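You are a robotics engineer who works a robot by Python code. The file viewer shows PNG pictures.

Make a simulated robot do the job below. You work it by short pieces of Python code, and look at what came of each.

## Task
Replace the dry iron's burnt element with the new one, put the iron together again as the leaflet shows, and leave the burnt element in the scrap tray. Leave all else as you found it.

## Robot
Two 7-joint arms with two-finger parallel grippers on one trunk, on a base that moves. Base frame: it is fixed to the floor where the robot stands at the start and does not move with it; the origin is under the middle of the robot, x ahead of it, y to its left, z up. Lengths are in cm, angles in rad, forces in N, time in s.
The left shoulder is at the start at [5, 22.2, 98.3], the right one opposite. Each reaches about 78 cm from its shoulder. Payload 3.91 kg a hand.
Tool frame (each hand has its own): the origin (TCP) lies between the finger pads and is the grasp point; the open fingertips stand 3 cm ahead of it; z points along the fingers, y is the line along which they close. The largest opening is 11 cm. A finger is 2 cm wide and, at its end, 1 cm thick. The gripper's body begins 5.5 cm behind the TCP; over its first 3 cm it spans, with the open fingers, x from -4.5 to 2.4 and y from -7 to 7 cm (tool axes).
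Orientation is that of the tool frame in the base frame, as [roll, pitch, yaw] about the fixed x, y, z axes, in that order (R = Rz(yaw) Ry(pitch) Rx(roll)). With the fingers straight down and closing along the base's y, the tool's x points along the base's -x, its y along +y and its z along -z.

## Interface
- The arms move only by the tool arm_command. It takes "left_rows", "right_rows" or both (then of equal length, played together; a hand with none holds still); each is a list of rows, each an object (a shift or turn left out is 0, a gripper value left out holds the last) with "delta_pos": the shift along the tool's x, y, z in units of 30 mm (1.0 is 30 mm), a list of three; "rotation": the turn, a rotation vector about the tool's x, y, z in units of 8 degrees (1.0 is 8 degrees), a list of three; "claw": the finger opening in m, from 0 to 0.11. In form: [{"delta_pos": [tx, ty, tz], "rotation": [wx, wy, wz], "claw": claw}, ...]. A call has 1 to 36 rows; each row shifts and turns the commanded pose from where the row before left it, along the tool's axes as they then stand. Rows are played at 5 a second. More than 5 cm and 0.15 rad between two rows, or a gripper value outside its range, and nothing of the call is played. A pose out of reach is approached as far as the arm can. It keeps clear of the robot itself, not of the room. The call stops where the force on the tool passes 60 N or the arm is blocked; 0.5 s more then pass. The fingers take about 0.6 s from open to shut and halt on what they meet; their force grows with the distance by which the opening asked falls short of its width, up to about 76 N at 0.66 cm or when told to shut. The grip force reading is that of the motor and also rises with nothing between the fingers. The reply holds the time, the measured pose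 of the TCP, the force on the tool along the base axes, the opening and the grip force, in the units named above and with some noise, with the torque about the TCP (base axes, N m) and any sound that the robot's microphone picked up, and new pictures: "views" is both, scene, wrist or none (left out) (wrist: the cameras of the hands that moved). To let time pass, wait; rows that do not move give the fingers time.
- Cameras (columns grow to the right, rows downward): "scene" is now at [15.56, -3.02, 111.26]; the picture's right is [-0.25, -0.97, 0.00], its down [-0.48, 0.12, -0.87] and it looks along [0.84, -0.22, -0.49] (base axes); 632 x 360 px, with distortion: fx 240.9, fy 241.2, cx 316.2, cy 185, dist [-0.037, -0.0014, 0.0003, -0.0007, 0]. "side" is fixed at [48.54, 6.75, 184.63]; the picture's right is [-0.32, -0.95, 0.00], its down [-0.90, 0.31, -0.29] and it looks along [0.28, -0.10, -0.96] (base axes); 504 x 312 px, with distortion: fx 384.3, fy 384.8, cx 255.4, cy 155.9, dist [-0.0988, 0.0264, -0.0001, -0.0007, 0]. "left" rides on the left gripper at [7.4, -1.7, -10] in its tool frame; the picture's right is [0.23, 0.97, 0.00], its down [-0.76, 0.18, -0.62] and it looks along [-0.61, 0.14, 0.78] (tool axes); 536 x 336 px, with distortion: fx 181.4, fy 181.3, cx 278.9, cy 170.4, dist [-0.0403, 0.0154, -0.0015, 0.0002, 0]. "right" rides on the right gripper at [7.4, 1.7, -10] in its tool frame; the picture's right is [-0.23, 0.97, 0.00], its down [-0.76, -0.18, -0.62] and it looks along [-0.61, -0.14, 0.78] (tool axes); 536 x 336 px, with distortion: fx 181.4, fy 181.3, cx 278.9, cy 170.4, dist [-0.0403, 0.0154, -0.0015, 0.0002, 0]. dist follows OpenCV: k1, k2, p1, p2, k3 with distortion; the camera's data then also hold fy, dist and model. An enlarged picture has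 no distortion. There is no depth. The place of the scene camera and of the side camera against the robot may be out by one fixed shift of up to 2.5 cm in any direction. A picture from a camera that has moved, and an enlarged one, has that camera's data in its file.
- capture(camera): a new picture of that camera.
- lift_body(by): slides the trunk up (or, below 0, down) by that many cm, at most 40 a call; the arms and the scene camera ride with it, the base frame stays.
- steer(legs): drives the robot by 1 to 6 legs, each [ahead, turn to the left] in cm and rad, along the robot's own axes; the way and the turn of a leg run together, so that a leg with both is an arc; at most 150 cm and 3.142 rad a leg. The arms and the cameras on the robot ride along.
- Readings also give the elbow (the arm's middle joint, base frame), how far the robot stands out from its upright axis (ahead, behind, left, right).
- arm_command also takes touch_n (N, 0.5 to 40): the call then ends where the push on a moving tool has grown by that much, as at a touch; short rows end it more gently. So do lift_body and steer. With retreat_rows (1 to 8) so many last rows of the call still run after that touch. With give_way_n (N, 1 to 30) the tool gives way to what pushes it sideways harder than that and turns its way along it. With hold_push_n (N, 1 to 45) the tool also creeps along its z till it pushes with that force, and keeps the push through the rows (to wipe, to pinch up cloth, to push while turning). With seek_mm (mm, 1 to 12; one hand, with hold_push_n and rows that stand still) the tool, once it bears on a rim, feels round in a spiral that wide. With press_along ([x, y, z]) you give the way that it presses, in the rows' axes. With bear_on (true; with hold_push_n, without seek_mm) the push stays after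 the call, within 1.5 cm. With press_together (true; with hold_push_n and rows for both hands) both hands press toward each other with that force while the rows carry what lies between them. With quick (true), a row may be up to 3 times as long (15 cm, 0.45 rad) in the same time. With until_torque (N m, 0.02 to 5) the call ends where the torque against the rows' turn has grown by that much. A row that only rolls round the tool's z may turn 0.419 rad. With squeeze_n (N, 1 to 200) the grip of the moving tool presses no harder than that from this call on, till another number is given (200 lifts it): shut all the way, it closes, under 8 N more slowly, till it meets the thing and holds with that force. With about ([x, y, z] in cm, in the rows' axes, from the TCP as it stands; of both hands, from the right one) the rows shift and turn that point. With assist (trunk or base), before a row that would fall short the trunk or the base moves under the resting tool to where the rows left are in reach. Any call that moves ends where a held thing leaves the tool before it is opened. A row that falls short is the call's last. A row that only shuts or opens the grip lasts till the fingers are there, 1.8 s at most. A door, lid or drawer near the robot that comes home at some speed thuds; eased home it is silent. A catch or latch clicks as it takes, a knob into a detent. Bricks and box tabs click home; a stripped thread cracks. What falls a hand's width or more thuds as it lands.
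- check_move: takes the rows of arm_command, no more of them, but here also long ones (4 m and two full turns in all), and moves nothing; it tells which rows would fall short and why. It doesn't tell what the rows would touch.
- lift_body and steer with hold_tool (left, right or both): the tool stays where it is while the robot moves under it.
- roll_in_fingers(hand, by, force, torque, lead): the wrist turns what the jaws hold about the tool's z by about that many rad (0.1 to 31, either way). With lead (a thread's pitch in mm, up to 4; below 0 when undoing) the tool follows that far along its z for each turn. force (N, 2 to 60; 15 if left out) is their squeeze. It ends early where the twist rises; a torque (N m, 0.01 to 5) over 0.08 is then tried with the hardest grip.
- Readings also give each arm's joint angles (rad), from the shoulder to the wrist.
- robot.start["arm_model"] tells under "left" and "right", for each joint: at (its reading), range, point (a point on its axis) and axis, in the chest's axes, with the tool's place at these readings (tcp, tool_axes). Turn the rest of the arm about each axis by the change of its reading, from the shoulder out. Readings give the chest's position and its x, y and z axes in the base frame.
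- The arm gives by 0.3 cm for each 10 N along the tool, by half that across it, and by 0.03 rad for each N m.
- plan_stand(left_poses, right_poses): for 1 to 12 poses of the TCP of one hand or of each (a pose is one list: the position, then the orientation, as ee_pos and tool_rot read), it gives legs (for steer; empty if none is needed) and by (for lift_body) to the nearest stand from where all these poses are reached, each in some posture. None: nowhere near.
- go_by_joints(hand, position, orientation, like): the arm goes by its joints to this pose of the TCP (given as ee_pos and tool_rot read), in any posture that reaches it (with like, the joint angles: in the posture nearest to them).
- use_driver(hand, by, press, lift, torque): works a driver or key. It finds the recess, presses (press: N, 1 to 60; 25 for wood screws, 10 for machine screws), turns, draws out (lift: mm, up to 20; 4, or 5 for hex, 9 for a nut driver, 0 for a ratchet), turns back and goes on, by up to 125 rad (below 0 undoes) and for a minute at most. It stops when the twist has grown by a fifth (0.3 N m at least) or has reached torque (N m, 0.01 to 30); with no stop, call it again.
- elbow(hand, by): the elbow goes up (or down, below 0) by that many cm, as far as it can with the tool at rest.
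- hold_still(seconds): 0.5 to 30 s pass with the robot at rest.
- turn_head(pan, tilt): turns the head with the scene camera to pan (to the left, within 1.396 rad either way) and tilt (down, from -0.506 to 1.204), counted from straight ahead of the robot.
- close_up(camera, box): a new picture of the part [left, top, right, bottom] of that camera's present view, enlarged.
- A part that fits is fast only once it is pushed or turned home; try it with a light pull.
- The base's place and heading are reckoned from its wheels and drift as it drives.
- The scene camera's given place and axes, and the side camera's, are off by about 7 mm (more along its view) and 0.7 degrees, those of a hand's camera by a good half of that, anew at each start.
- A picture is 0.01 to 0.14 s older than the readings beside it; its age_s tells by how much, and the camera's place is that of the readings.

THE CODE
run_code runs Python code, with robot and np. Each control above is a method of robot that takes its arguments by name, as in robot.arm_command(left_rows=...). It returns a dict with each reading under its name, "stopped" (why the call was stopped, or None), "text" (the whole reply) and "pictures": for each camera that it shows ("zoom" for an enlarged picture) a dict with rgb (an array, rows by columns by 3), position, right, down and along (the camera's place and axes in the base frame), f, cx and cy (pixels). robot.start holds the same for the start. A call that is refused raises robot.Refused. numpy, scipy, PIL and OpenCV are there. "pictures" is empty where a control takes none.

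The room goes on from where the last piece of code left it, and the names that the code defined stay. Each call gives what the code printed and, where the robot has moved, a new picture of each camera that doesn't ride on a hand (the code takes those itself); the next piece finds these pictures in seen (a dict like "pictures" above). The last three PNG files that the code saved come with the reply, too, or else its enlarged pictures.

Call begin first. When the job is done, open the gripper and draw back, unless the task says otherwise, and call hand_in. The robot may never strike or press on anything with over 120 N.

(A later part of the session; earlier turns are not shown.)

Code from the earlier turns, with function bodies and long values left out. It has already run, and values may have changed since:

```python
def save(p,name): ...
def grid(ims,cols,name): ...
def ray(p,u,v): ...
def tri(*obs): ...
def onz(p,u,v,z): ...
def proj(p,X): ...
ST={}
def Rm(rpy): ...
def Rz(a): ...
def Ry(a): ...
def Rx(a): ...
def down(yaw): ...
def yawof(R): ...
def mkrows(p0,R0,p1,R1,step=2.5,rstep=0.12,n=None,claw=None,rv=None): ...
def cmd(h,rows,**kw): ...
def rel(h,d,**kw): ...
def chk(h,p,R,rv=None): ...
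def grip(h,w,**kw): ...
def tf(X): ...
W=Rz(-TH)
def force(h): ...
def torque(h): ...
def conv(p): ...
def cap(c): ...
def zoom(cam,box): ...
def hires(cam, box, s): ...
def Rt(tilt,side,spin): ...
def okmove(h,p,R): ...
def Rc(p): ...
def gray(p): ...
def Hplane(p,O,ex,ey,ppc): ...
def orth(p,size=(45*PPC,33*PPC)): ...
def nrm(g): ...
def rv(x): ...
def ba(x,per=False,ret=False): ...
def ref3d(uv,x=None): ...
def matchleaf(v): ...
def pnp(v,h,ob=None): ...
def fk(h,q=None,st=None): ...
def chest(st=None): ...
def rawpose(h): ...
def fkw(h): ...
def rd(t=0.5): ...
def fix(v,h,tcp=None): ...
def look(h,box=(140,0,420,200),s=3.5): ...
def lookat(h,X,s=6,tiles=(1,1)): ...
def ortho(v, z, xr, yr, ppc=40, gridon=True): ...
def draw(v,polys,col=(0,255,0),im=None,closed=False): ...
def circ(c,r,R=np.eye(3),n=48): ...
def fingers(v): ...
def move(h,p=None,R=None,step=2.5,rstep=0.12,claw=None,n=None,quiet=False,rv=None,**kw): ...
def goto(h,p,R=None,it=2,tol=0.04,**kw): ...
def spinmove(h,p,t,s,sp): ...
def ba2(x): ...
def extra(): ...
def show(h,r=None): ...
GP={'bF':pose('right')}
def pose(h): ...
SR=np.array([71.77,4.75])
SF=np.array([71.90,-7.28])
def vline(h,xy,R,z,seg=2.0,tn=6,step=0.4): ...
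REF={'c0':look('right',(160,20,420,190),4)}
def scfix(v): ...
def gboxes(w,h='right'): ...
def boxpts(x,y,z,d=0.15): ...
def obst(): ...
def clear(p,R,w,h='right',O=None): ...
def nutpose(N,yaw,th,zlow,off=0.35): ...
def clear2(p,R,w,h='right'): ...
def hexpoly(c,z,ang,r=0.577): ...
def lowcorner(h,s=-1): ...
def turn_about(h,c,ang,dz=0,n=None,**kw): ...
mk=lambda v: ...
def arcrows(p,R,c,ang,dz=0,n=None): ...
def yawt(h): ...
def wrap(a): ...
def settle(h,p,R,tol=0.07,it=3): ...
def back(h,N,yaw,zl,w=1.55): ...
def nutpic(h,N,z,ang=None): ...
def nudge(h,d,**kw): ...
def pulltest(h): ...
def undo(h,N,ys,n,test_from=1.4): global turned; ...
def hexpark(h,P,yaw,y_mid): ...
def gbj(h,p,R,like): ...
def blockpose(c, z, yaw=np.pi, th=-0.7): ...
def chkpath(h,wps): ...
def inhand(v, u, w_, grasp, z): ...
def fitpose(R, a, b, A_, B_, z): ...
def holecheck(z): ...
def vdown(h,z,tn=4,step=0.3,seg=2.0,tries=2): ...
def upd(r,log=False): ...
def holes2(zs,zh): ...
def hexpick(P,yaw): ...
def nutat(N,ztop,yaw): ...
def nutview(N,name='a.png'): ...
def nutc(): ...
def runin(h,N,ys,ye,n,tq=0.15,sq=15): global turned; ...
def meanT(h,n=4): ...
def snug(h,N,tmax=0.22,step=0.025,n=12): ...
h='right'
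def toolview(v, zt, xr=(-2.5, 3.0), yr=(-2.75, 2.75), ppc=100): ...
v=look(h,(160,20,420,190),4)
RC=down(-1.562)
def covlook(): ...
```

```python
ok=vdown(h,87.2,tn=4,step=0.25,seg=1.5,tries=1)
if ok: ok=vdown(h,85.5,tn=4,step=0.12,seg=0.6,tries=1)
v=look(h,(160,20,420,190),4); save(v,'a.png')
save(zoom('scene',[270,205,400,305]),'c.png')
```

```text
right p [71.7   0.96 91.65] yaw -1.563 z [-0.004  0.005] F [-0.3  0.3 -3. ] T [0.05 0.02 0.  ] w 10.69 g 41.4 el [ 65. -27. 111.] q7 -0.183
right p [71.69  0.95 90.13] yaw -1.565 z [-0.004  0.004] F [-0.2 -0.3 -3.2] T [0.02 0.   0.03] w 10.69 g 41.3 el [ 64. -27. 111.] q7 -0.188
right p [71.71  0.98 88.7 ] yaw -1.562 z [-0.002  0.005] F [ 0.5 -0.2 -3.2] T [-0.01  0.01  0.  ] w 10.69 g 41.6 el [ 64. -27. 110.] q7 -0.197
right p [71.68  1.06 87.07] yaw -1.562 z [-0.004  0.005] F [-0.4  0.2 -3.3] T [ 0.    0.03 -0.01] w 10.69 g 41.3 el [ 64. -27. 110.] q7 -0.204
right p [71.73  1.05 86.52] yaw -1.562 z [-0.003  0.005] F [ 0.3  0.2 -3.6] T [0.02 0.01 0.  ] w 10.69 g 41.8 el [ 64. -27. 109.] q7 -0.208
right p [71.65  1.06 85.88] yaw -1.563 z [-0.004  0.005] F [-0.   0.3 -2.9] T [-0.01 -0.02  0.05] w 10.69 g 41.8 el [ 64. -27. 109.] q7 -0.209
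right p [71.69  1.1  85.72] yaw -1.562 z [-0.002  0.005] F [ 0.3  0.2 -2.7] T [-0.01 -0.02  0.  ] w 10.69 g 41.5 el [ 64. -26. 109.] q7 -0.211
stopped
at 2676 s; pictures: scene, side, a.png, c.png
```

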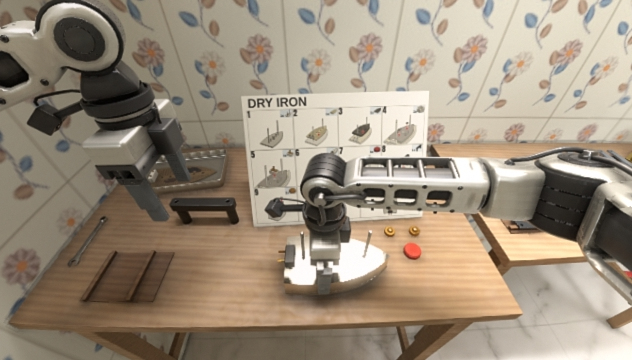

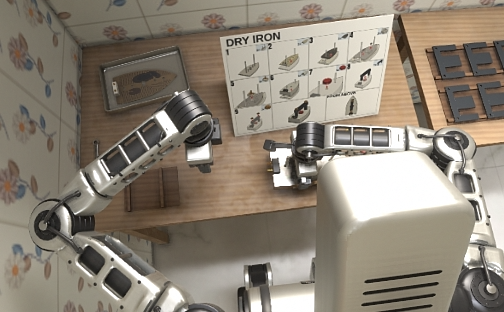

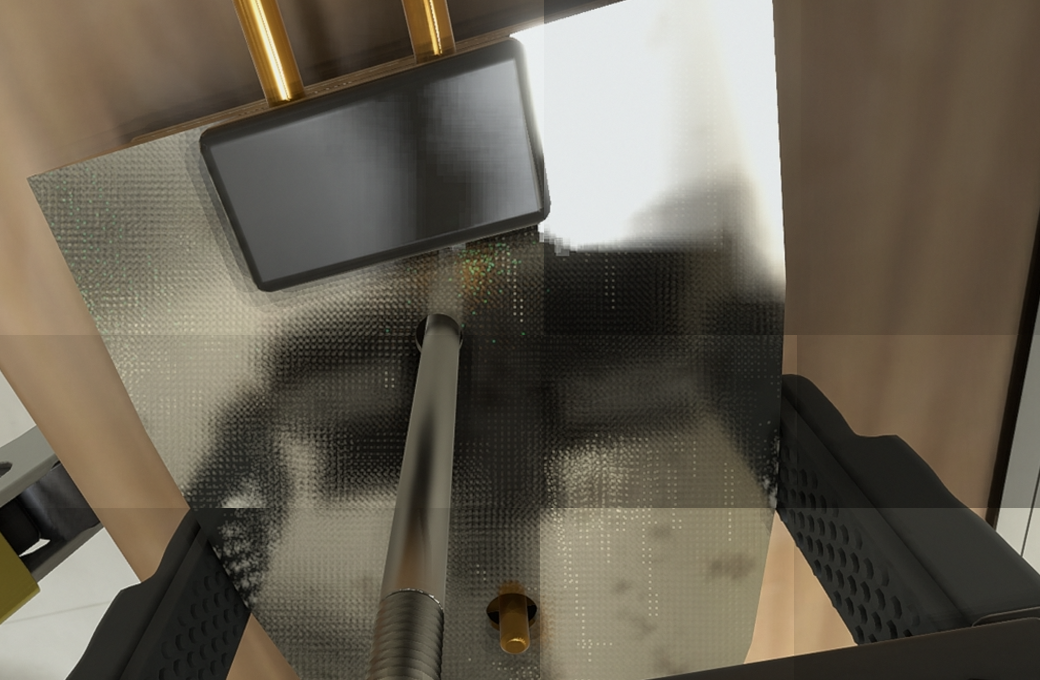

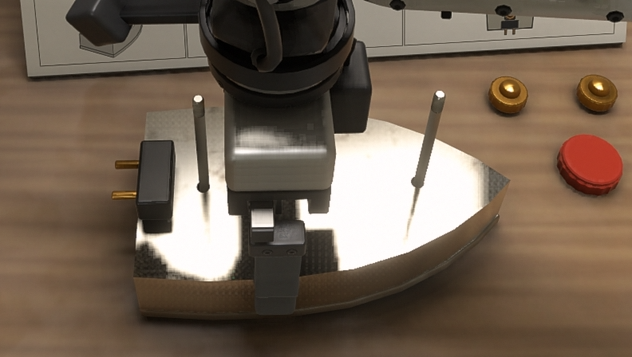

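```python
nudge(h,[0.03,0,-0.2]);show(h)
nudge(h,[0,0,-0.15]);show(h)
nudge(h,[0,0,0.2]);show(h)
grip(h,11);rd();show(h)
p,R=pose(h)
r=cmd(h,mkrows(np.zeros(3),R,np.array([0,0,0.12]),R,step=0.2));rd();show(h)
r=cmd(h,mkrows(np.zeros(3),R,np.array([0.02,-2.3,0]),R,step=0.25),touch_n=2);show(h);rd();show(h)
save(zoom('scene',[270,205,400,305]),'c.png')
```

```text
right p [71.78  1.12 85.71] yaw -1.564 z [-0.001  0.005] F [-1.9 -0.5  2.4] T [ 0.12 -0.15 -0.03] w 10.69 g 41.0 el [ 64. -26. 109.] q7 -0.213
right p [71.78  1.15 85.7 ] yaw -1.563 z [-0.     0.005] F [-1.3 -0.5  4.6] T [ 0.06 -0.05 -0.02] w 10.69 g 40.5 el [ 64. -26. 109.] q7 -0.215
right p [71.74  1.02 85.74] yaw -1.562 z [-0.001  0.006] F [0.4 0.7 0.5] T [ 0.   -0.1   0.01] w 10.69 g 41.3 el [ 64. -27. 109.] q7 -0.213
right p [71.73  0.97 85.62] yaw -1.563 z [-0.002  0.005] F [0.3 0.1 0.3] T [-0.01 -0.02 -0.01] w 11.01 g 0.0 el [ 64. -26. 109.] q7 -0.213
right p [71.73  0.97 85.62] yaw -1.563 z [-0.002  0.005] F [-0.1 -0.1 -0. ] T [-0.03 -0.02  0.03] w 11.01 g 0.1 el [ 64. -26. 109.] q7 -0.213
right p [71.74  1.03 85.72] yaw -1.562 z [-0.001  0.006] F [-0.5 -0.1 -0.3] T [ 0.    0.   -0.04] w 11.01 g 0.0 el [ 64. -27. 109.] q7 -0.213
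right p [71.91 -1.26 85.72] yaw -1.563 z [-0.     0.007] F [-0.5 -0.3 -0.4] T [-0.01  0.02  0.01] w 11.01 g 0.0 el [ 64. -29. 109.] q7 -0.237
right p [71.9  -1.29 85.72] yaw -1.563 z [-0.     0.005] F [ 0.1  0.2 -0.5] T [ 0.01 -0.03 -0.02] w 11.01 g 0.1 el [ 64. -29. 109.] q7 -0.237
at 2684 s; pictures: scene, side, c.png
```

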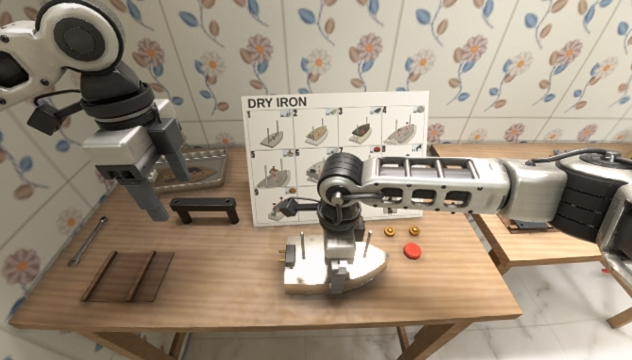

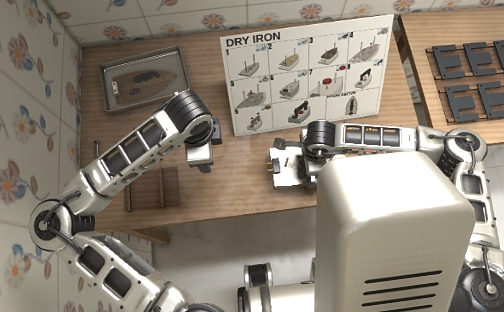

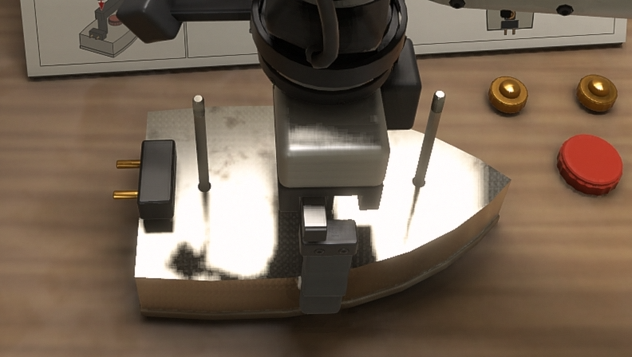

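```python
move(h,[71.8,-1.28,88.5],down(-np.pi/2),step=0.3,touch_n=2)
goto(h,[71.76,-1.15,90.0],down(-np.pi/2),step=0.5,claw=5.2)
va=lookat(h,[71.75,-1.1,85],6)
goto(h,[71.76,-1.15,98.0],down(-np.pi/2),step=1.0)
vb=lookat(h,[71.75,-1.1,85],6)
ims=[ortho(v,z,(70.5,73),(-2.4,0.1),130) for v in (va,vb) for z in (84.55,85.4)]
grid(ims,4,'a.png')
move(h,[75.15,-18.9,98],down(-np.pi/2),quiet=True)
goto(h,[75.15,-18.9,92],down(0.0))
goto(h,[75.15,-18.9,86.5],down(0.0),step=1)
v=lookat(h,[75.15,-18.9,81],6,(1,1)); 
save(ortho(v,81.3,(72.5,78),(-21.5,-16),100),'b.png')
```

```text
right p [71.68 -1.31 88.54] yaw -1.569 z [ 0.001 -0.004] F [0.6 0.6 0. ] T [0.01 0.   0.03] w 11.01 g 0.1 el [ 64. -29. 110.] q7 -0.208
right p [71.71 -1.08 90.07] yaw -1.570 z [0.001 0.003] F [-0.1 -0.3  0.2] T [ 0.02 -0.01 -0.02] w 5.23 g 0.0 el [ 64. -29. 111.] q7 -0.201
right p [71.76 -1.12 98.  ] yaw -1.571 z [-0.009  0.003] F [ 0.4 -0.1  0.1] T [ 0.01 -0.02 -0.02] w 5.23 g 0.2 el [ 65. -29. 115.] q7 -0.182
right p [ 75.15 -18.96  91.96] yaw 0.006 z [ 0.002 -0.001] F [-0.4 -0.3  0. ] T [ 0.03 -0.01 -0.02] w 5.23 g 0.1 el [ 57. -41. 114.] q7 -2.201
right p [ 75.12 -18.93  86.41] yaw -0.001 z [ 0.002 -0.001] F [0.1 0.1 0.4] T [ 0.   -0.01 -0.01] w 5.23 g 0.0 el [ 57. -41. 111.] q7 -2.203
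at 2707 s; pictures: scene, side, a.png, b.png
```

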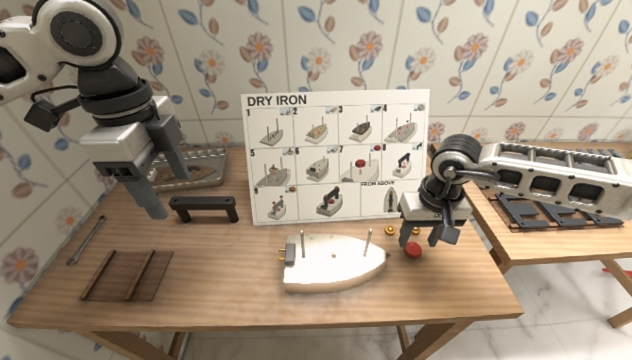

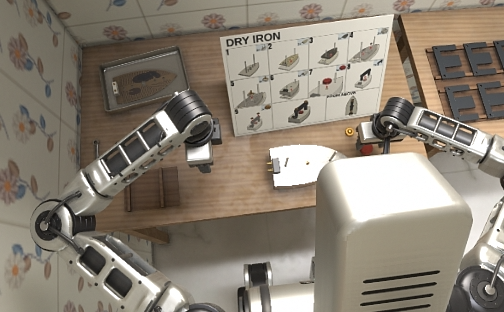

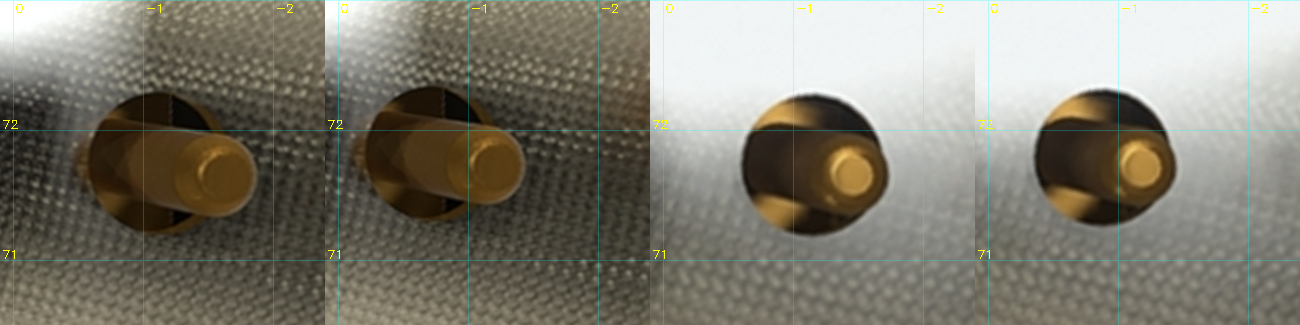

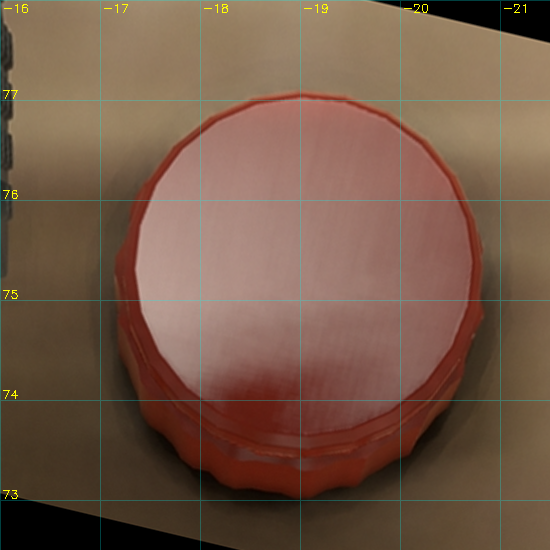

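```python
vk1=v
goto(h,[75.3,-19.0,86.5],down(-np.pi/2),step=1)
vk2=lookat(h,[75.3,-19,81],6,(1,1))
ims=[ortho(v,z,(73,77.5),(-21.25,-16.75),80) for z in (81.0,81.25,81.5) for v in (vk1,vk2)]
grid([ims[i] for i in (0,2,4,1,3,5)],3,'a.png')
```

```text
right p [ 75.3  -18.96  86.55] yaw -1.573 z [-0.003  0.007] F [-0.3  0.   0.1] T [-0.01 -0.    0.02] w 5.23 g 0.0 el [ 56. -41. 110.] q7 -0.66
at 2713 s; pictures: scene, side, a.png
```

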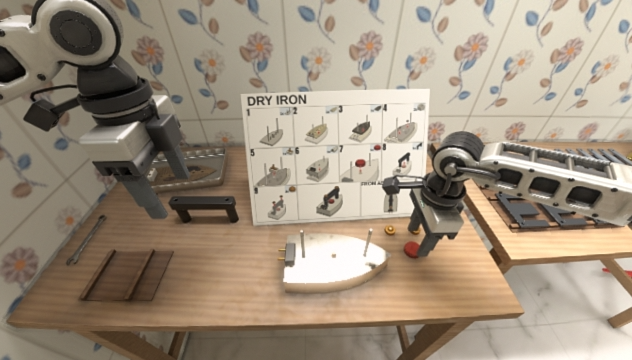

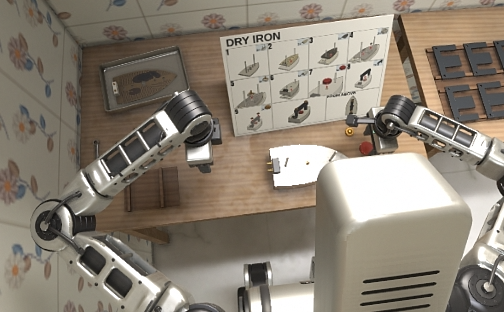

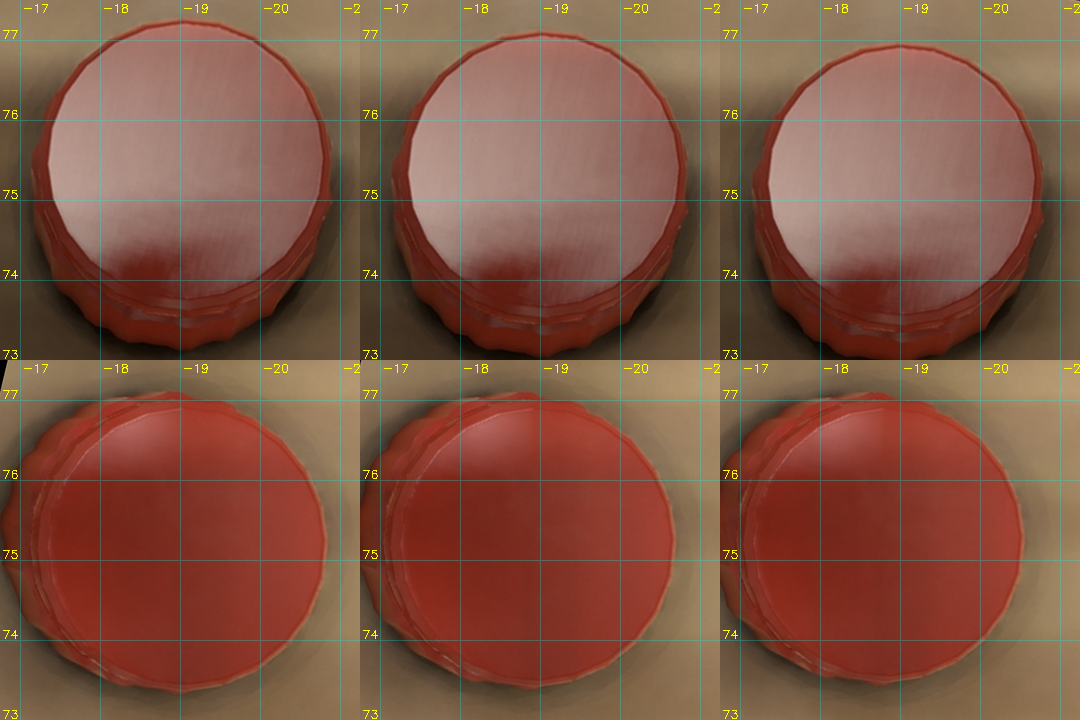

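```python
goto(h,[75.25,-19.0,85.0],down(-np.pi/2),step=0.5,claw=4.6,touch_n=3)
goto(h,[75.25,-19.0,83.2],down(-np.pi/2),step=0.3,touch_n=3)
grip(h,0,squeeze_n=20); rd(); show(h); kx=pose(h)[0][0]
grip(h,4.6)
rel(h,[0,0,2.5],step=0.4,touch_n=3)
goto(h,[kx,-19.0,85.7],down(0.0))
goto(h,[kx,-19.0,83.16],down(0.0),step=0.3,touch_n=3)
grip(h,0,squeeze_n=30); rd(); show(h)
GP['k2']=pose(h)
v=lookat(h,[kx,-19,81.2],6,(1,1)); REF['k2']=v
save(toolview(v,GP['k2'][0][2]-81.25,(-2.5,2.5),(-2.5,2.5),120),'a.png')
```

```text
right p [ 75.2  -19.02  85.04] yaw -1.574 z [-0.002  0.002] F [ 0.2  0.1 -0.1] T [-0.02 -0.02  0.02] w 4.6 g 0.0 el [ 56. -40. 110.] q7 -0.66
right p [ 75.2  -19.04  83.14] yaw -1.564 z [ 0.006 -0.007] F [-0.  -0.5  0.3] T [-0.01 -0.    0.01] w 4.6 g 0.1 el [ 56. -40. 109.] q7 -0.667
right p [ 75.21 -19.12  83.13] yaw -1.565 z [ 0.006 -0.007] F [ 0.   0.  -0.1] T [-0.    0.01  0.  ] w 3.73 g 18.7 el [ 56. -40. 109.] q7 -0.667
right p [ 75.2  -19.04  83.14] yaw -1.564 z [ 0.006 -0.007] F [ 0.2 -0.1 -0.1] T [ 0.03 -0.03 -0.02] w 3.73 g 18.0 el [ 56. -40. 109.] q7 -0.667
right p [ 75.2  -19.04  83.14] yaw -1.564 z [ 0.006 -0.007] F [ 0.1 -0.1  0.1] T [-0.04  0.02  0.02] w 4.59 g 0.0 el [ 56. -40. 109.] q7 -0.667
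right p [ 75.25 -19.11  85.8 ] yaw -1.565 z [ 0.007 -0.007] F [-0.6  0.6  0.7] T [0.01 0.   0.01] w 4.59 g 0.0 el [ 56. -40. 110.] q7 -0.658
right p [ 75.22 -19.04  85.65] yaw -0.001 z [-0.003  0.001] F [0.1 0.2 0.1] T [-0.    0.01  0.02] w 4.59 g 0.0 el [ 57. -41. 111.] q7 -2.213
right p [ 75.23 -19.02  83.24] yaw 0.000 z [ 0.003 -0.004] F [ 0.1 -0.3 -0.2] T [-0.02 -0.02 -0.02] w 4.59 g 0.1 el [ 57. -40. 110.] q7 -2.213
right p [ 75.23 -19.02  83.24] yaw 0.000 z [ 0.003 -0.004] F [-0.1  0.  -0. ] T [ 0.02 -0.01 -0.01] w 3.68 g 29.5 el [ 57. -40. 110.] q7 -2.213
right p [ 75.23 -19.02  83.24] yaw 0.000 z [ 0.003 -0.004] F [-0.1 -0.1 -0. ] T [ 0.01 -0.01  0.  ] w 3.68 g 29.7 el [ 57. -40. 110.] q7 -2.213
at 2738 s; pictures: scene, side, a.png
```

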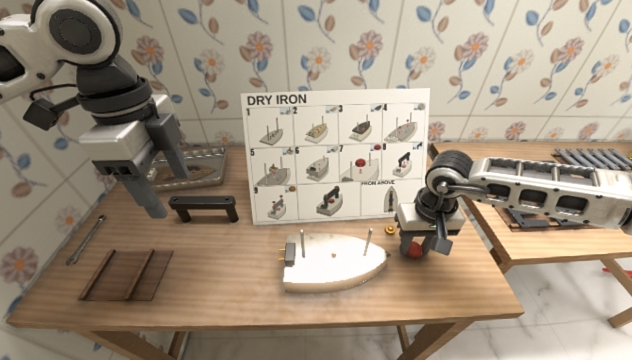

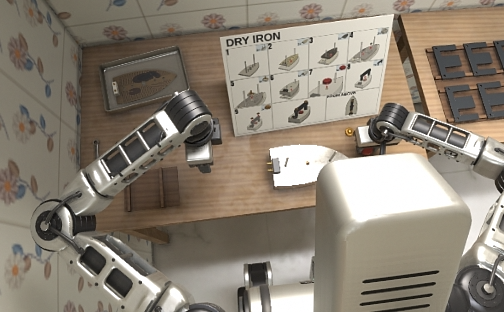

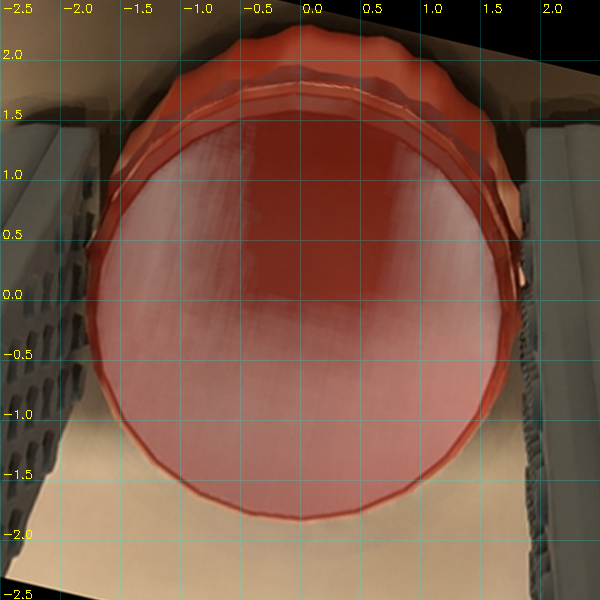

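```python
rel(h,[0,0,1.5],step=0.4); rel(h,[0,0,13.5])
move(h,[75.2,-19,98.3],down(-np.pi/2),quiet=True)
goto(h,[71.74,-1.10,98.3],down(-np.pi/2))
goto(h,[71.74,-1.10,92.0],down(-np.pi/2),step=0.8,touch_n=4)
va=lookat(h,[71.75,-1.1,86.5],6,(1,2))
p,R=pose(h)
grid([ortho(va,85.4,(69.5,74),(-3.4,1.1),100),toolview(va,1.95,(-2.25,2.25),(-2.25,2.25),100)],2,'a.png')
save(zoom('scene',[295,230,375,285]),'c.png')
```

```text
right p [ 75.21 -19.01  84.54] yaw 0.000 z [ 0.002 -0.004] F [-0.  -0.9 -0.4] T [ 0.02 -0.03  0.  ] w 3.68 g 29.5 el [ 57. -40. 111.] q7 -2.21
right p [ 75.23 -18.97  98.1 ] yaw -0.002 z [ 0.002 -0.004] F [ 0.   0.  -0.3] T [ 0.05 -0.02  0.01] w 3.68 g 29.5 el [ 57. -41. 116.] q7 -2.19
right p [71.81 -1.08 98.4 ] yaw -1.569 z [ 0.002 -0.003] F [ 0.1 -0.3 -0.3] T [-0.01  0.01 -0.01] w 3.68 g 29.7 el [ 65. -29. 115.] q7 -0.175
right p [71.78 -1.22 91.98] yaw -1.577 z [ 0.002 -0.002] F [ 0.1 -0.  -0.2] T [ 0.   -0.01 -0.01] w 3.68 g 30.3 el [ 64. -29. 112.] q7 -0.183
at 2754 s; pictures: scene, side, a.png, c.png
```

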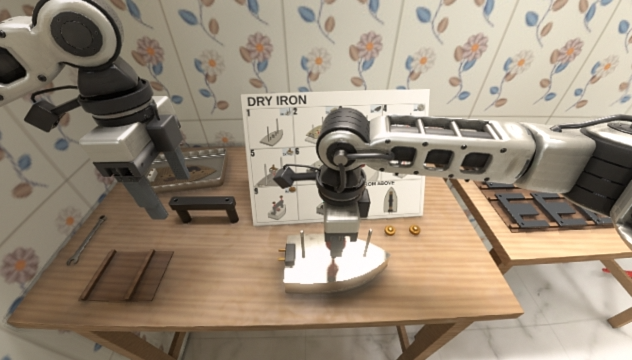

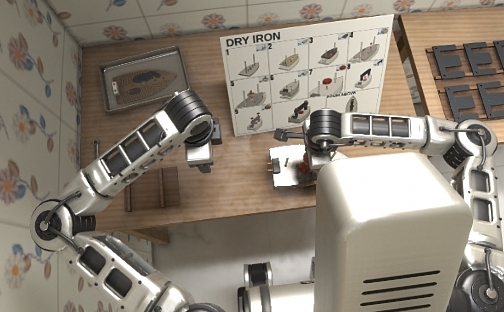

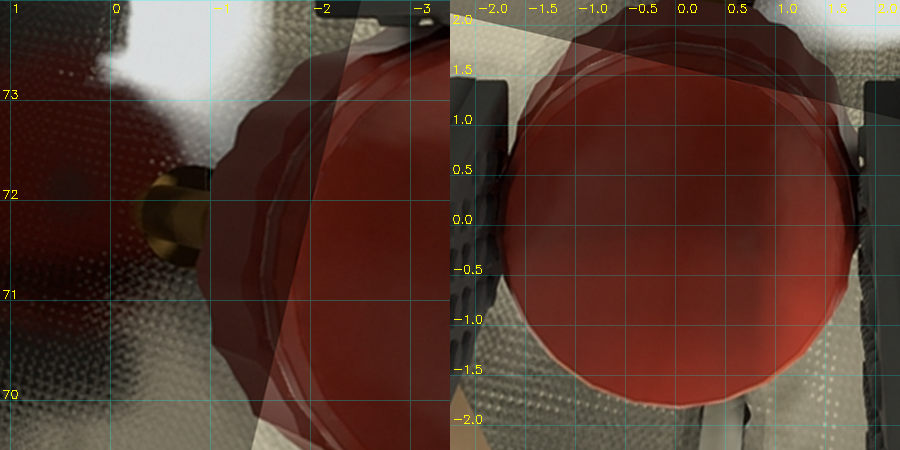

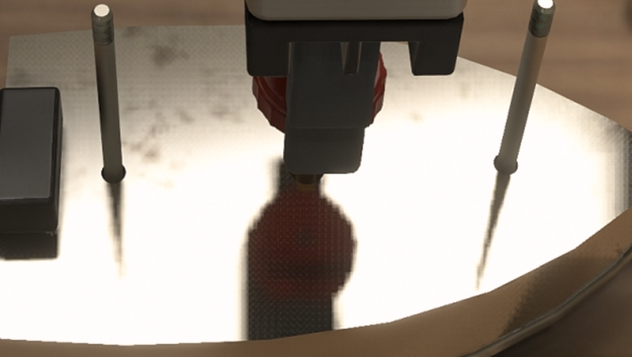

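```python
goto(h,[71.74,-1.10,89.1],down(-np.pi/2),step=0.4,touch_n=3)
print(settle(h,np.array([71.74,-1.10,89.1]),down(-np.pi/2),0.06))
ok=vdown(h,87.7,tn=4,step=0.1,seg=0.4,tries=1)
save(zoom('scene',[295,230,375,285]),'c.png')
```

```text
right p [71.77 -1.08 89.08] yaw -1.570 z [ 0.002 -0.001] F [ 0.1 -0.2 -0.2] T [-0.02 -0.   -0.02] w 3.68 g 29.5 el [ 64. -28. 111.] q7 -0.201
[ 0.035  0.025 -0.024]
right p [71.75 -1.01 88.56] yaw -1.570 z [0.001 0.001] F [ 0.2  0.2 -0.2] T [0.   0.   0.03] w 3.68 g 29.6 el [ 64. -29. 110.] q7 -0.202
right p [71.77 -1.05 88.23] yaw -1.567 z [0.003 0.001] F [-0.7 -0.1  0.1] T [ 0.01  0.01 -0.01] w 3.68 g 29.3 el [ 64. -29. 111.] q7 -0.206
  >> ['heard: snap']
  >> ['heard: pop']
right p [71.77 -1.03 87.82] yaw -1.568 z [ 0.001 -0.   ] F [-0.7  0.   1.3] T [-0.02  0.06 -0.02] w 3.68 g 29.4 el [ 64. -29. 110.] q7 -0.208 heard: pop
['heard: snap']
right p [71.85 -1.   87.83] yaw -1.570 z [ 0.003 -0.003] F [-1.1 -1.7  4.8] T [-0.1   0.06  0.01] w 3.68 g 29.5 el [ 64. -28. 110.] q7 -0.206
right p [71.82 -1.01 87.77] yaw -1.568 z [ 0.002 -0.   ] F [-0.7 -0.7  7. ] T [-0.09  0.05 -0.01] w 3.68 g 29.8 el [ 64. -29. 110.] q7 -0.208
at 2766 s; pictures: scene, side, c.png
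```

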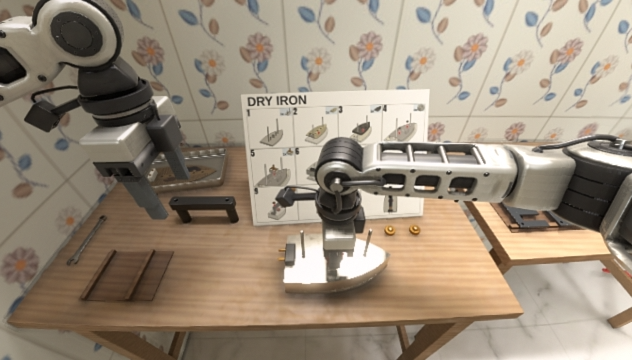

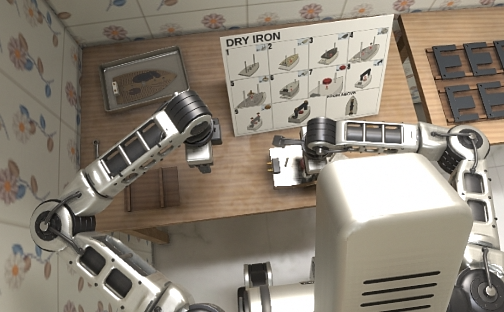

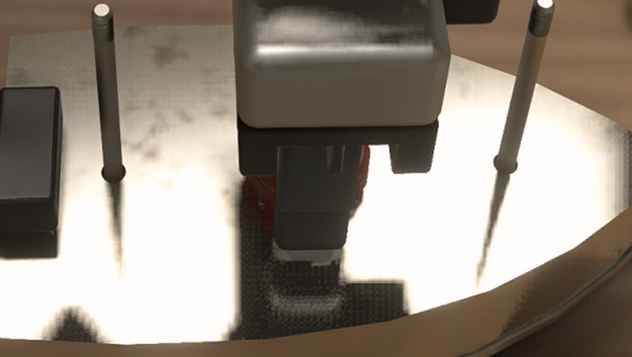

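```python
for k in range(4):
    nudge(h,[0,0,0.13]);show(h)
    if force(h)[2]<-1.8: break
```

```text
right p [71.83 -1.   87.76] yaw -1.568 z [ 0.001 -0.   ] F [-0.6 -0.4  4.6] T [-0.05  0.06  0.02] w 3.68 g 29.9 el [ 64. -29. 110.] q7 -0.208
right p [71.77 -1.03 87.8 ] yaw -1.570 z [ 0.001 -0.   ] F [ 0.3 -0.1  0.2] T [-0.   -0.03  0.03] w 3.68 g 29.4 el [ 64. -29. 110.] q7 -0.206
right p [71.75 -1.03 88.07] yaw -1.567 z [ 0.003 -0.001] F [-0.2  0.1 -0.1] T [-0.03 -0.05  0.01] w 3.68 g 29.9 el [ 64. -28. 110.] q7 -0.206
right p [71.78 -1.   88.17] yaw -1.568 z [ 0.003 -0.   ] F [ 0.1 -0.2 -0.4] T [-0.01  0.03 -0.02] w 3.68 g 28.6 el [ 64. -29. 110.] q7 -0.206
at 2769 s; pictures: scene, side
```

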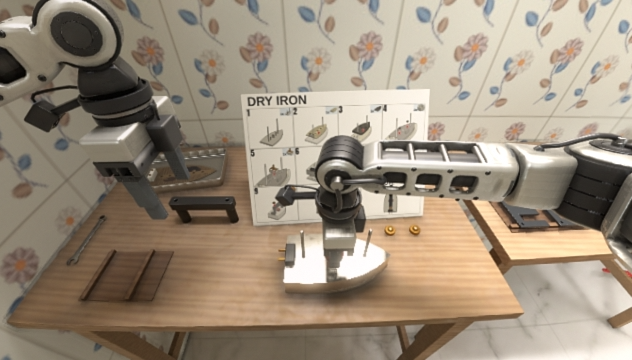

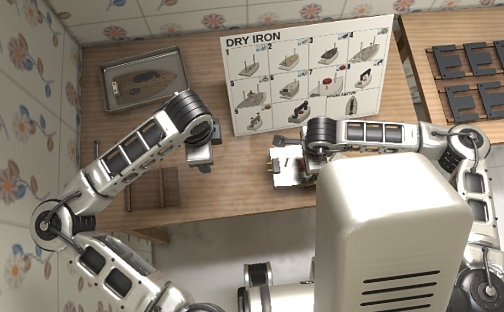

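```python
for k in range(6):
    r=nudge(h,[0,0,0.25],touch_n=2);show(h)
    if force(h)[2]<-1.5 or r['stopped']: break
save(zoom('scene',[305,235,365,277]),'c.png')
```

```text
right p [71.79 -1.07 88.37] yaw -1.569 z [ 0.002 -0.001] F [-0.2  0.1 -0.2] T [-0.03 -0.03  0.01] w 3.68 g 29.5 el [ 64. -29. 110.] q7 -0.204
right p [71.79 -1.03 88.52] yaw -1.568 z [ 0.002 -0.   ] F [-0.1  0.3 -0.9] T [0.01 0.05 0.02] w 3.68 g 29.2 el [ 64. -29. 111.] q7 -0.204
at 2772 s; pictures: scene, side, c.png
```

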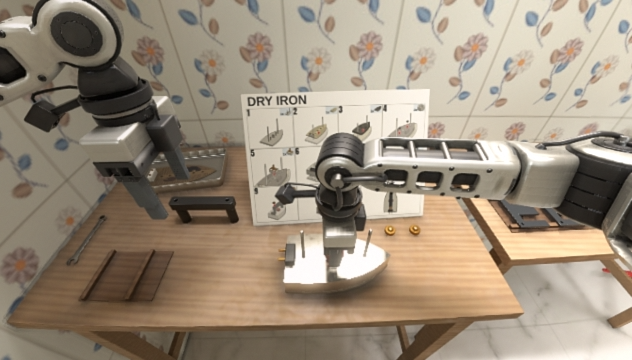

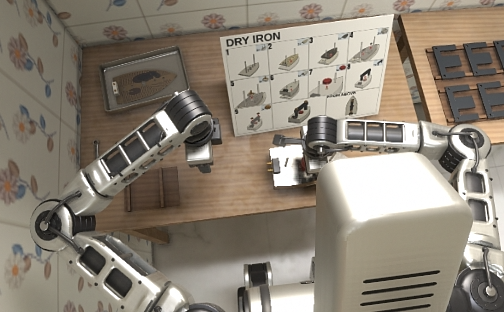

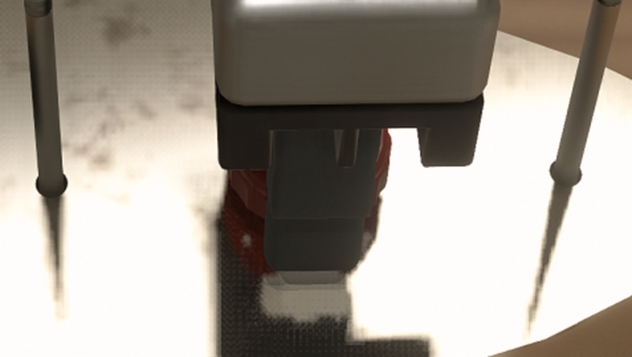

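```python
for k in range(2):
    r=nudge(h,[0,0,0.11]);rd(1);show(h)
    if force(h)[2]<-1.5: break
```

```text
right p [71.82 -1.03 88.55] yaw -1.568 z [ 0.003 -0.   ] F [-0.1  0.1 -1.2] T [0.02 0.   0.  ] w 3.68 g 29.3 el [ 64. -29. 111.] q7 -0.204
right p [71.76 -0.97 88.72] yaw -1.569 z [0.001 0.001] F [-0.2  0.1 -3. ] T [0.02 0.05 0.02] w 3.68 g 29.9 el [ 64. -29. 110.] q7 -0.202
at 2776 s; pictures: scene, side
```

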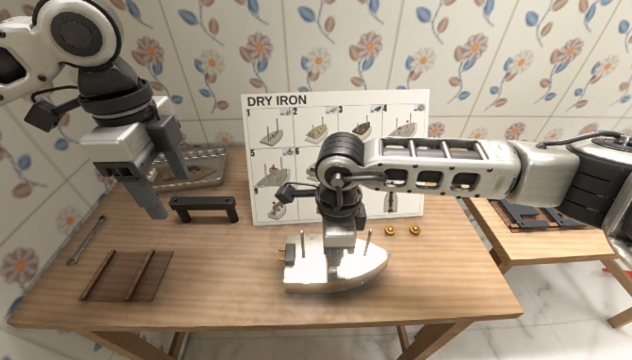

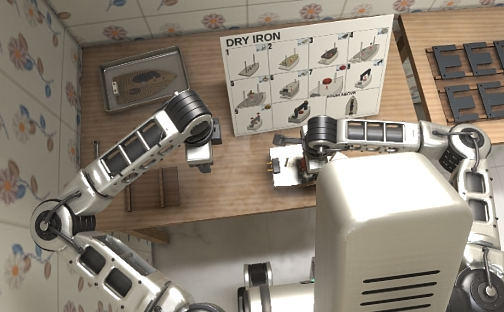

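```python
nudge(h,[0,0,-0.3]);show(h)
for k in range(8):
    r=nudge(h,[0,0,-0.15],touch_n=5);show(h)
    if force(h)[2]>5 : break
```

```text
right p [71.8  -1.05 88.39] yaw -1.568 z [ 0.002 -0.   ] F [-0.4 -0.5  0. ] T [ 0.01  0.05 -0.01] w 3.68 g 29.7 el [ 64. -29. 110.] q7 -0.206
right p [71.73 -0.99 88.3 ] yaw -1.567 z [0.001 0.001] F [-0.8  0.5 -0.4] T [-0.    0.02 -0.01] w 3.68 g 29.7 el [ 64. -29. 110.] q7 -0.206
right p [71.85 -1.1  88.09] yaw -1.571 z [-0.002  0.001] F [-2.4  1.  -0.2] T [0.09 0.13 0.  ] w 3.68 g 29.6 el [ 64. -29. 110.] q7 -0.211
right p [71.78 -1.08 87.95] yaw -1.569 z [0.002 0.001] F [-0.8  1.  -0. ] T [-0.    0.05  0.03] w 3.68 g 30.0 el [ 64. -29. 110.] q7 -0.208
right p [71.74 -1.01 87.84] yaw -1.568 z [ 0.001 -0.   ] F [-0.3 -0.2  1.4] T [-0.01  0.04  0.02] w 3.68 g 30.2 el [ 64. -29. 110.] q7 -0.208
right p [71.78 -1.   87.83] yaw -1.569 z [ 0.003 -0.001] F [-0.4 -0.7  4.5] T [0.01 0.06 0.02] w 3.68 g 29.4 el [ 64. -29. 110.] q7 -0.208
right p [71.79 -1.02 87.82] yaw -1.569 z [ 0.003 -0.001] F [-0.7 -0.9  6.7] T [-0.03  0.11 -0.01] w 3.68 g 28.9 el [ 64. -29. 110.] q7 -0.208
at 2783 s; pictures: scene, side
```

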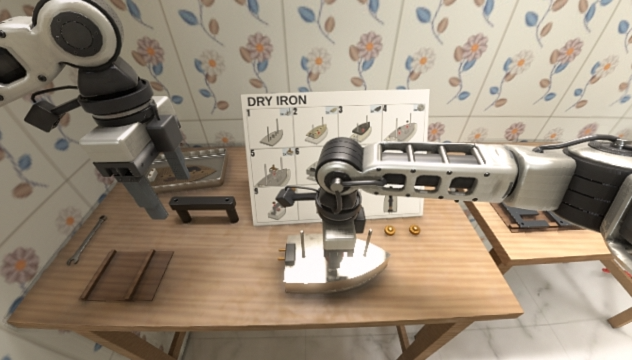

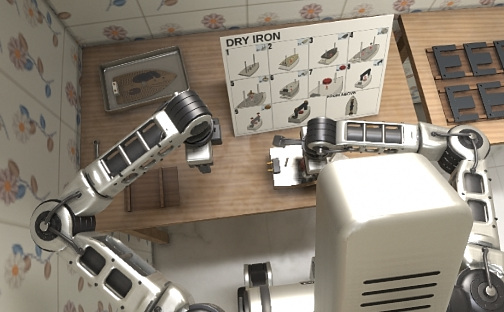

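```python
for k in range(3):
    r=nudge(h,[0,0,-0.13]);show(h)
for k in range(8):
    nudge(h,[0,0,0.13]);show(h)
    if force(h)[2]<-1.8 or pose(h)[0][2]>88.1: break
```

```text
right p [71.75 -1.   87.88] yaw -1.569 z [ 0.003 -0.001] F [-1.3 -1.2  8.7] T [-0.06  0.1   0.  ] w 3.68 g 29.0 el [ 64. -29. 110.] q7 -0.208
right p [71.77 -0.94 87.87] yaw -1.569 z [ 0.003 -0.001] F [-1.6 -1.4 13.4] T [-0.13  0.11 -0.01] w 3.68 g 29.4 el [ 64. -29. 110.] q7 -0.209
right p [71.81 -1.   87.89] yaw -1.571 z [ 0.002 -0.002] F [-3.  -2.3 16.3] T [-0.08  0.16  0.  ] w 3.68 g 29.1 el [ 64. -28. 110.] q7 -0.209
right p [71.82 -0.96 87.94] yaw -1.567 z [ 0.001 -0.003] F [-2.9 -1.8 12.8] T [-0.08  0.18 -0.01] w 3.68 g 29.1 el [ 64. -29. 110.] q7 -0.213
right p [71.88 -0.95 87.97] yaw -1.569 z [ 0.001 -0.002] F [-2.9 -1.8 10.9] T [-0.07  0.14 -0.01] w 3.68 g 29.4 el [ 64. -29. 110.] q7 -0.213
right p [71.81 -0.96 87.91] yaw -1.569 z [ 0.001 -0.002] F [-2.3 -1.3  6.3] T [-0.05  0.1   0.01] w 3.68 g 29.5 el [ 64. -29. 110.] q7 -0.211
right p [71.8  -0.95 87.92] yaw -1.569 z [-0.001 -0.001] F [-1.9 -0.8  4.5] T [-0.03  0.11 -0.01] w 3.68 g 29.8 el [ 64. -29. 110.] q7 -0.211
right p [71.82 -0.99 87.93] yaw -1.570 z [-0.002 -0.001] F [-2.2 -0.3  2.1] T [ 0.    0.09 -0.03] w 3.68 g 29.9 el [ 64. -29. 110.] q7 -0.211
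right p [71.75 -0.99 87.98] yaw -1.569 z [0.003 0.002] F [-0.4  0.5 -1.2] T [0.04 0.02 0.  ] w 3.68 g 29.6 el [ 64. -29. 110.] q7 -0.208
right p [71.77 -1.   88.01] yaw -1.569 z [-0.002  0.   ] F [-1.8  0.5 -1.6] T [0.05 0.15 0.01] w 3.68 g 29.1 el [ 64. -29. 110.] q7 -0.211
right p [71.73 -1.02 88.19] yaw -1.569 z [0.002 0.005] F [-0.9  2.2 -1. ] T [ 0.14  0.03 -0.03] w 3.68 g 29.7 el [ 64. -29. 110.] q7 -0.208
at 2793 s; pictures: scene, side
```

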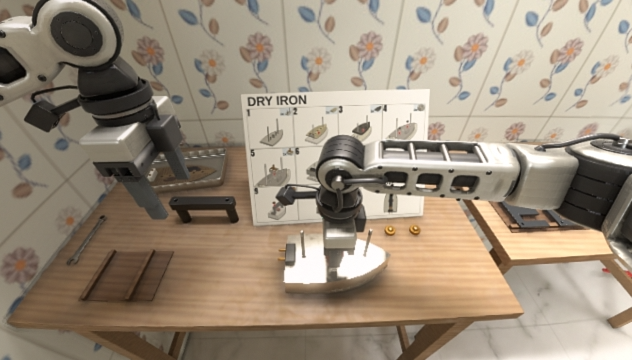

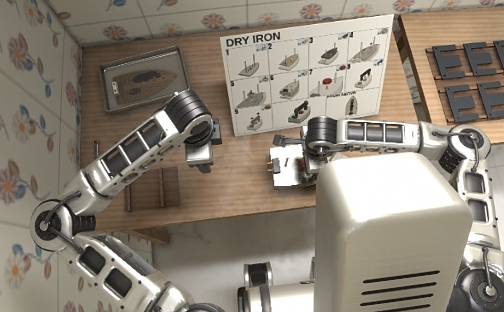

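```python
nudge(h,[0,0,-0.25]);show(h)
grip(h,5.2)
rel(h,[0,0,3],step=0.4,touch_n=3)
goto(h,[71.76,-1.1,100],down(-np.pi/2),step=1.5)
def RL_(t,az=0):
    return Rz(az)@np.array([[0,np.cos(t),-np.sin(t)],[1,0,0],[0,-np.sin(t),-np.cos(t)]]).T
for t in (50,55,60):
  for az in (0,0.25):
    R1=RL_(np.radians(t),az);p0,R0=pose('left')
    rows=mkrows(p0,R0,np.array([71.75,16,97.]),R1,n=8)+mkrows(np.array([71.75,16,97.]),R1,np.array([71.75,4.8,86.75]),R1,n=6)
    r=robot.check_move(left_rows=rows);print(t,az,r['text'][:400])
```

```text
right p [71.82 -1.07 88.06] yaw -1.571 z [-0.003  0.001] F [-2.5  1.1  1.3] T [0.02 0.16 0.02] w 3.68 g 29.5 el [ 64. -29. 110.] q7 -0.213
right p [71.86 -0.98 87.95] yaw -1.570 z [0.007 0.002] F [-0.7  0.3  0.2] T [ 0.01 -0.02 -0.01] w 5.2 g 0.1 el [ 64. -29. 110.] q7 -0.208
right p [71.77 -1.01 90.9 ] yaw -1.570 z [0.006 0.001] F [-0.1  0.4  0.5] T [-0.02 -0.01  0.  ] w 5.2 g 0.0 el [ 64. -29. 112.] q7 -0.194
right p [ 71.88  -1.16 100.  ] yaw -1.570 z [-0.002  0.002] F [ 0.1 -0.1 -0.1] T [ 0.03  0.03 -0.02] w 5.2 g 0.1 el [ 65. -29. 116.] q7 -0.178
50 0 every row is in reach
50 0.25 every row is in reach
55 0 every row is in reach
55 0.25 every row is in reach
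60 0 every row is in reach
60 0.25 every row is in reach
at 2802 s; pictures: scene, side
```

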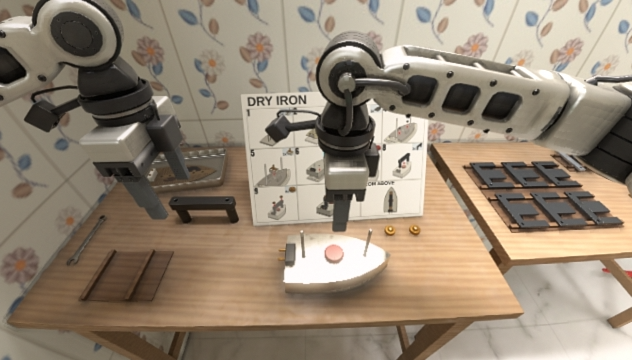

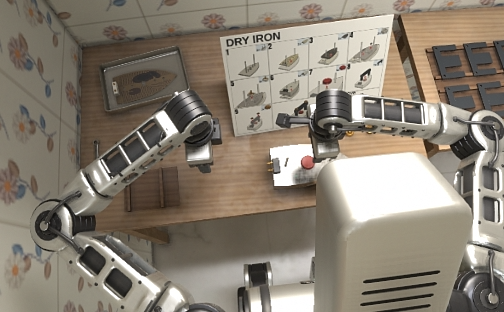

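```python
goto('right',[72,-8,101],down(-np.pi/2),it=0)
L='left'
for t,y,z in [(15,20,102),(30,17,100),(45,14.5,98),(58,13,96)]:
    move(L,[71.75,y,z],RL_(np.radians(t)),step=1.5,rstep=0.07,claw=6.2,touch_n=8);print(ST['left_joint angles'])
    if (W@np.array(ST['left_elbow']))[1]>52 or ST['stopped']: break
```

```text
right p [ 71.85  -8.12 101.02] yaw -1.569 z [-0.001  0.   ] F [-0.3 -0.2 -0.2] T [ 0.01 -0.01  0.  ] w 5.2 g 0.0 el [ 62. -35. 116.] q7 -0.281
left p [ 71.81  19.86 102.02] yaw -1.573 z [ 0.003 -0.26 ] F [ 0.5 -0.7  0.5] T [-0.02 -0.01  0.02] w 6.24 g 0.0 el [ 56.  48. 115.] q7 -0.515
[1.388, 0.958, -1.258, 2.016, 1.672, -1.531, -0.515]
left p [71.68 17.12 99.98] yaw -1.571 z [-0.003 -0.501] F [-0.   0.5  0.5] T [-0.01 -0.    0.01] w 6.24 g 0.0 el [ 54.  49. 113.] q7 -0.616
[1.232, 1.009, -1.21, 2.019, 1.738, -1.278, -0.616]
left p [71.68 14.46 98.11] yaw -1.566 z [-0.001 -0.708] F [ 0.3 -0.1 -0.3] T [-0.01 -0.01  0.01] w 6.24 g 0.0 el [ 53.  49. 110.] q7 -0.78
[1.056, 1.025, -1.164, 1.995, 1.841, -1.031, -0.78]
left p [71.86 13.07 95.89] yaw -1.567 z [ 0.001 -0.847] F [-0.7  0.3 -0.1] T [ 0.01  0.   -0.01] w 6.24 g 0.0 el [ 52.  49. 108.] q7 -1.059
[0.895, 1.019, -1.14, 1.927, 2.033, -0.859, -1.059]
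at 2811 s; pictures: scene, side
```

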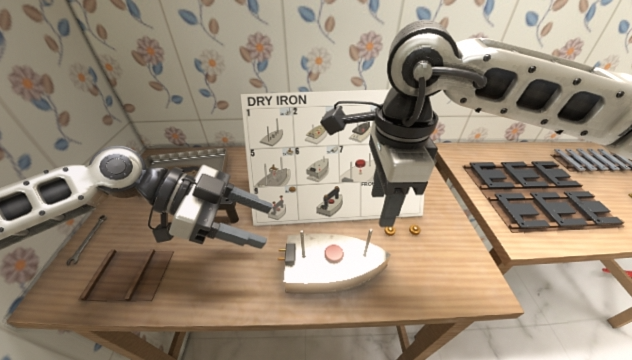

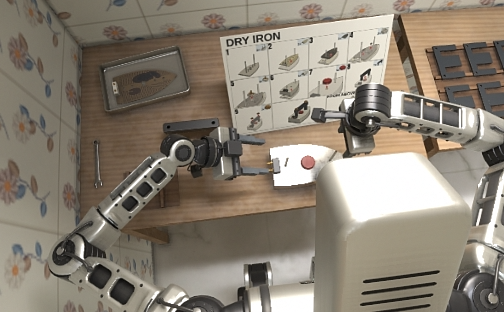

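```python
RH=RL_(np.radians(58))
goto(L,[71.72,8.5,90.5],RH,step=0.8,touch_n=4,it=1)
vl=look(L,(120,0,440,230),3); save(vl,'a.png')
goto(L,[71.72,4.8,88.0],RH,step=0.5,touch_n=3,it=1)
save(zoom('scene',[215,180,400,305]),'c.png')
```

```text
left p [71.75  8.42 90.41] yaw -1.569 z [-0.    -0.847] F [-0.   0.1 -0.2] T [-0.02 -0.02 -0.02] w 6.24 g 0.0 el [ 53.  46. 104.] q7 -1.045
left p [71.79  4.8  88.01] yaw -1.579 z [ 0.003 -0.849] F [0.1 0.  0. ] T [0.01 0.03 0.  ] w 6.24 g 0.1 el [ 55.  44. 103.] q7 -1.016
at 2819 s; pictures: scene, side, a.png, c.png
```

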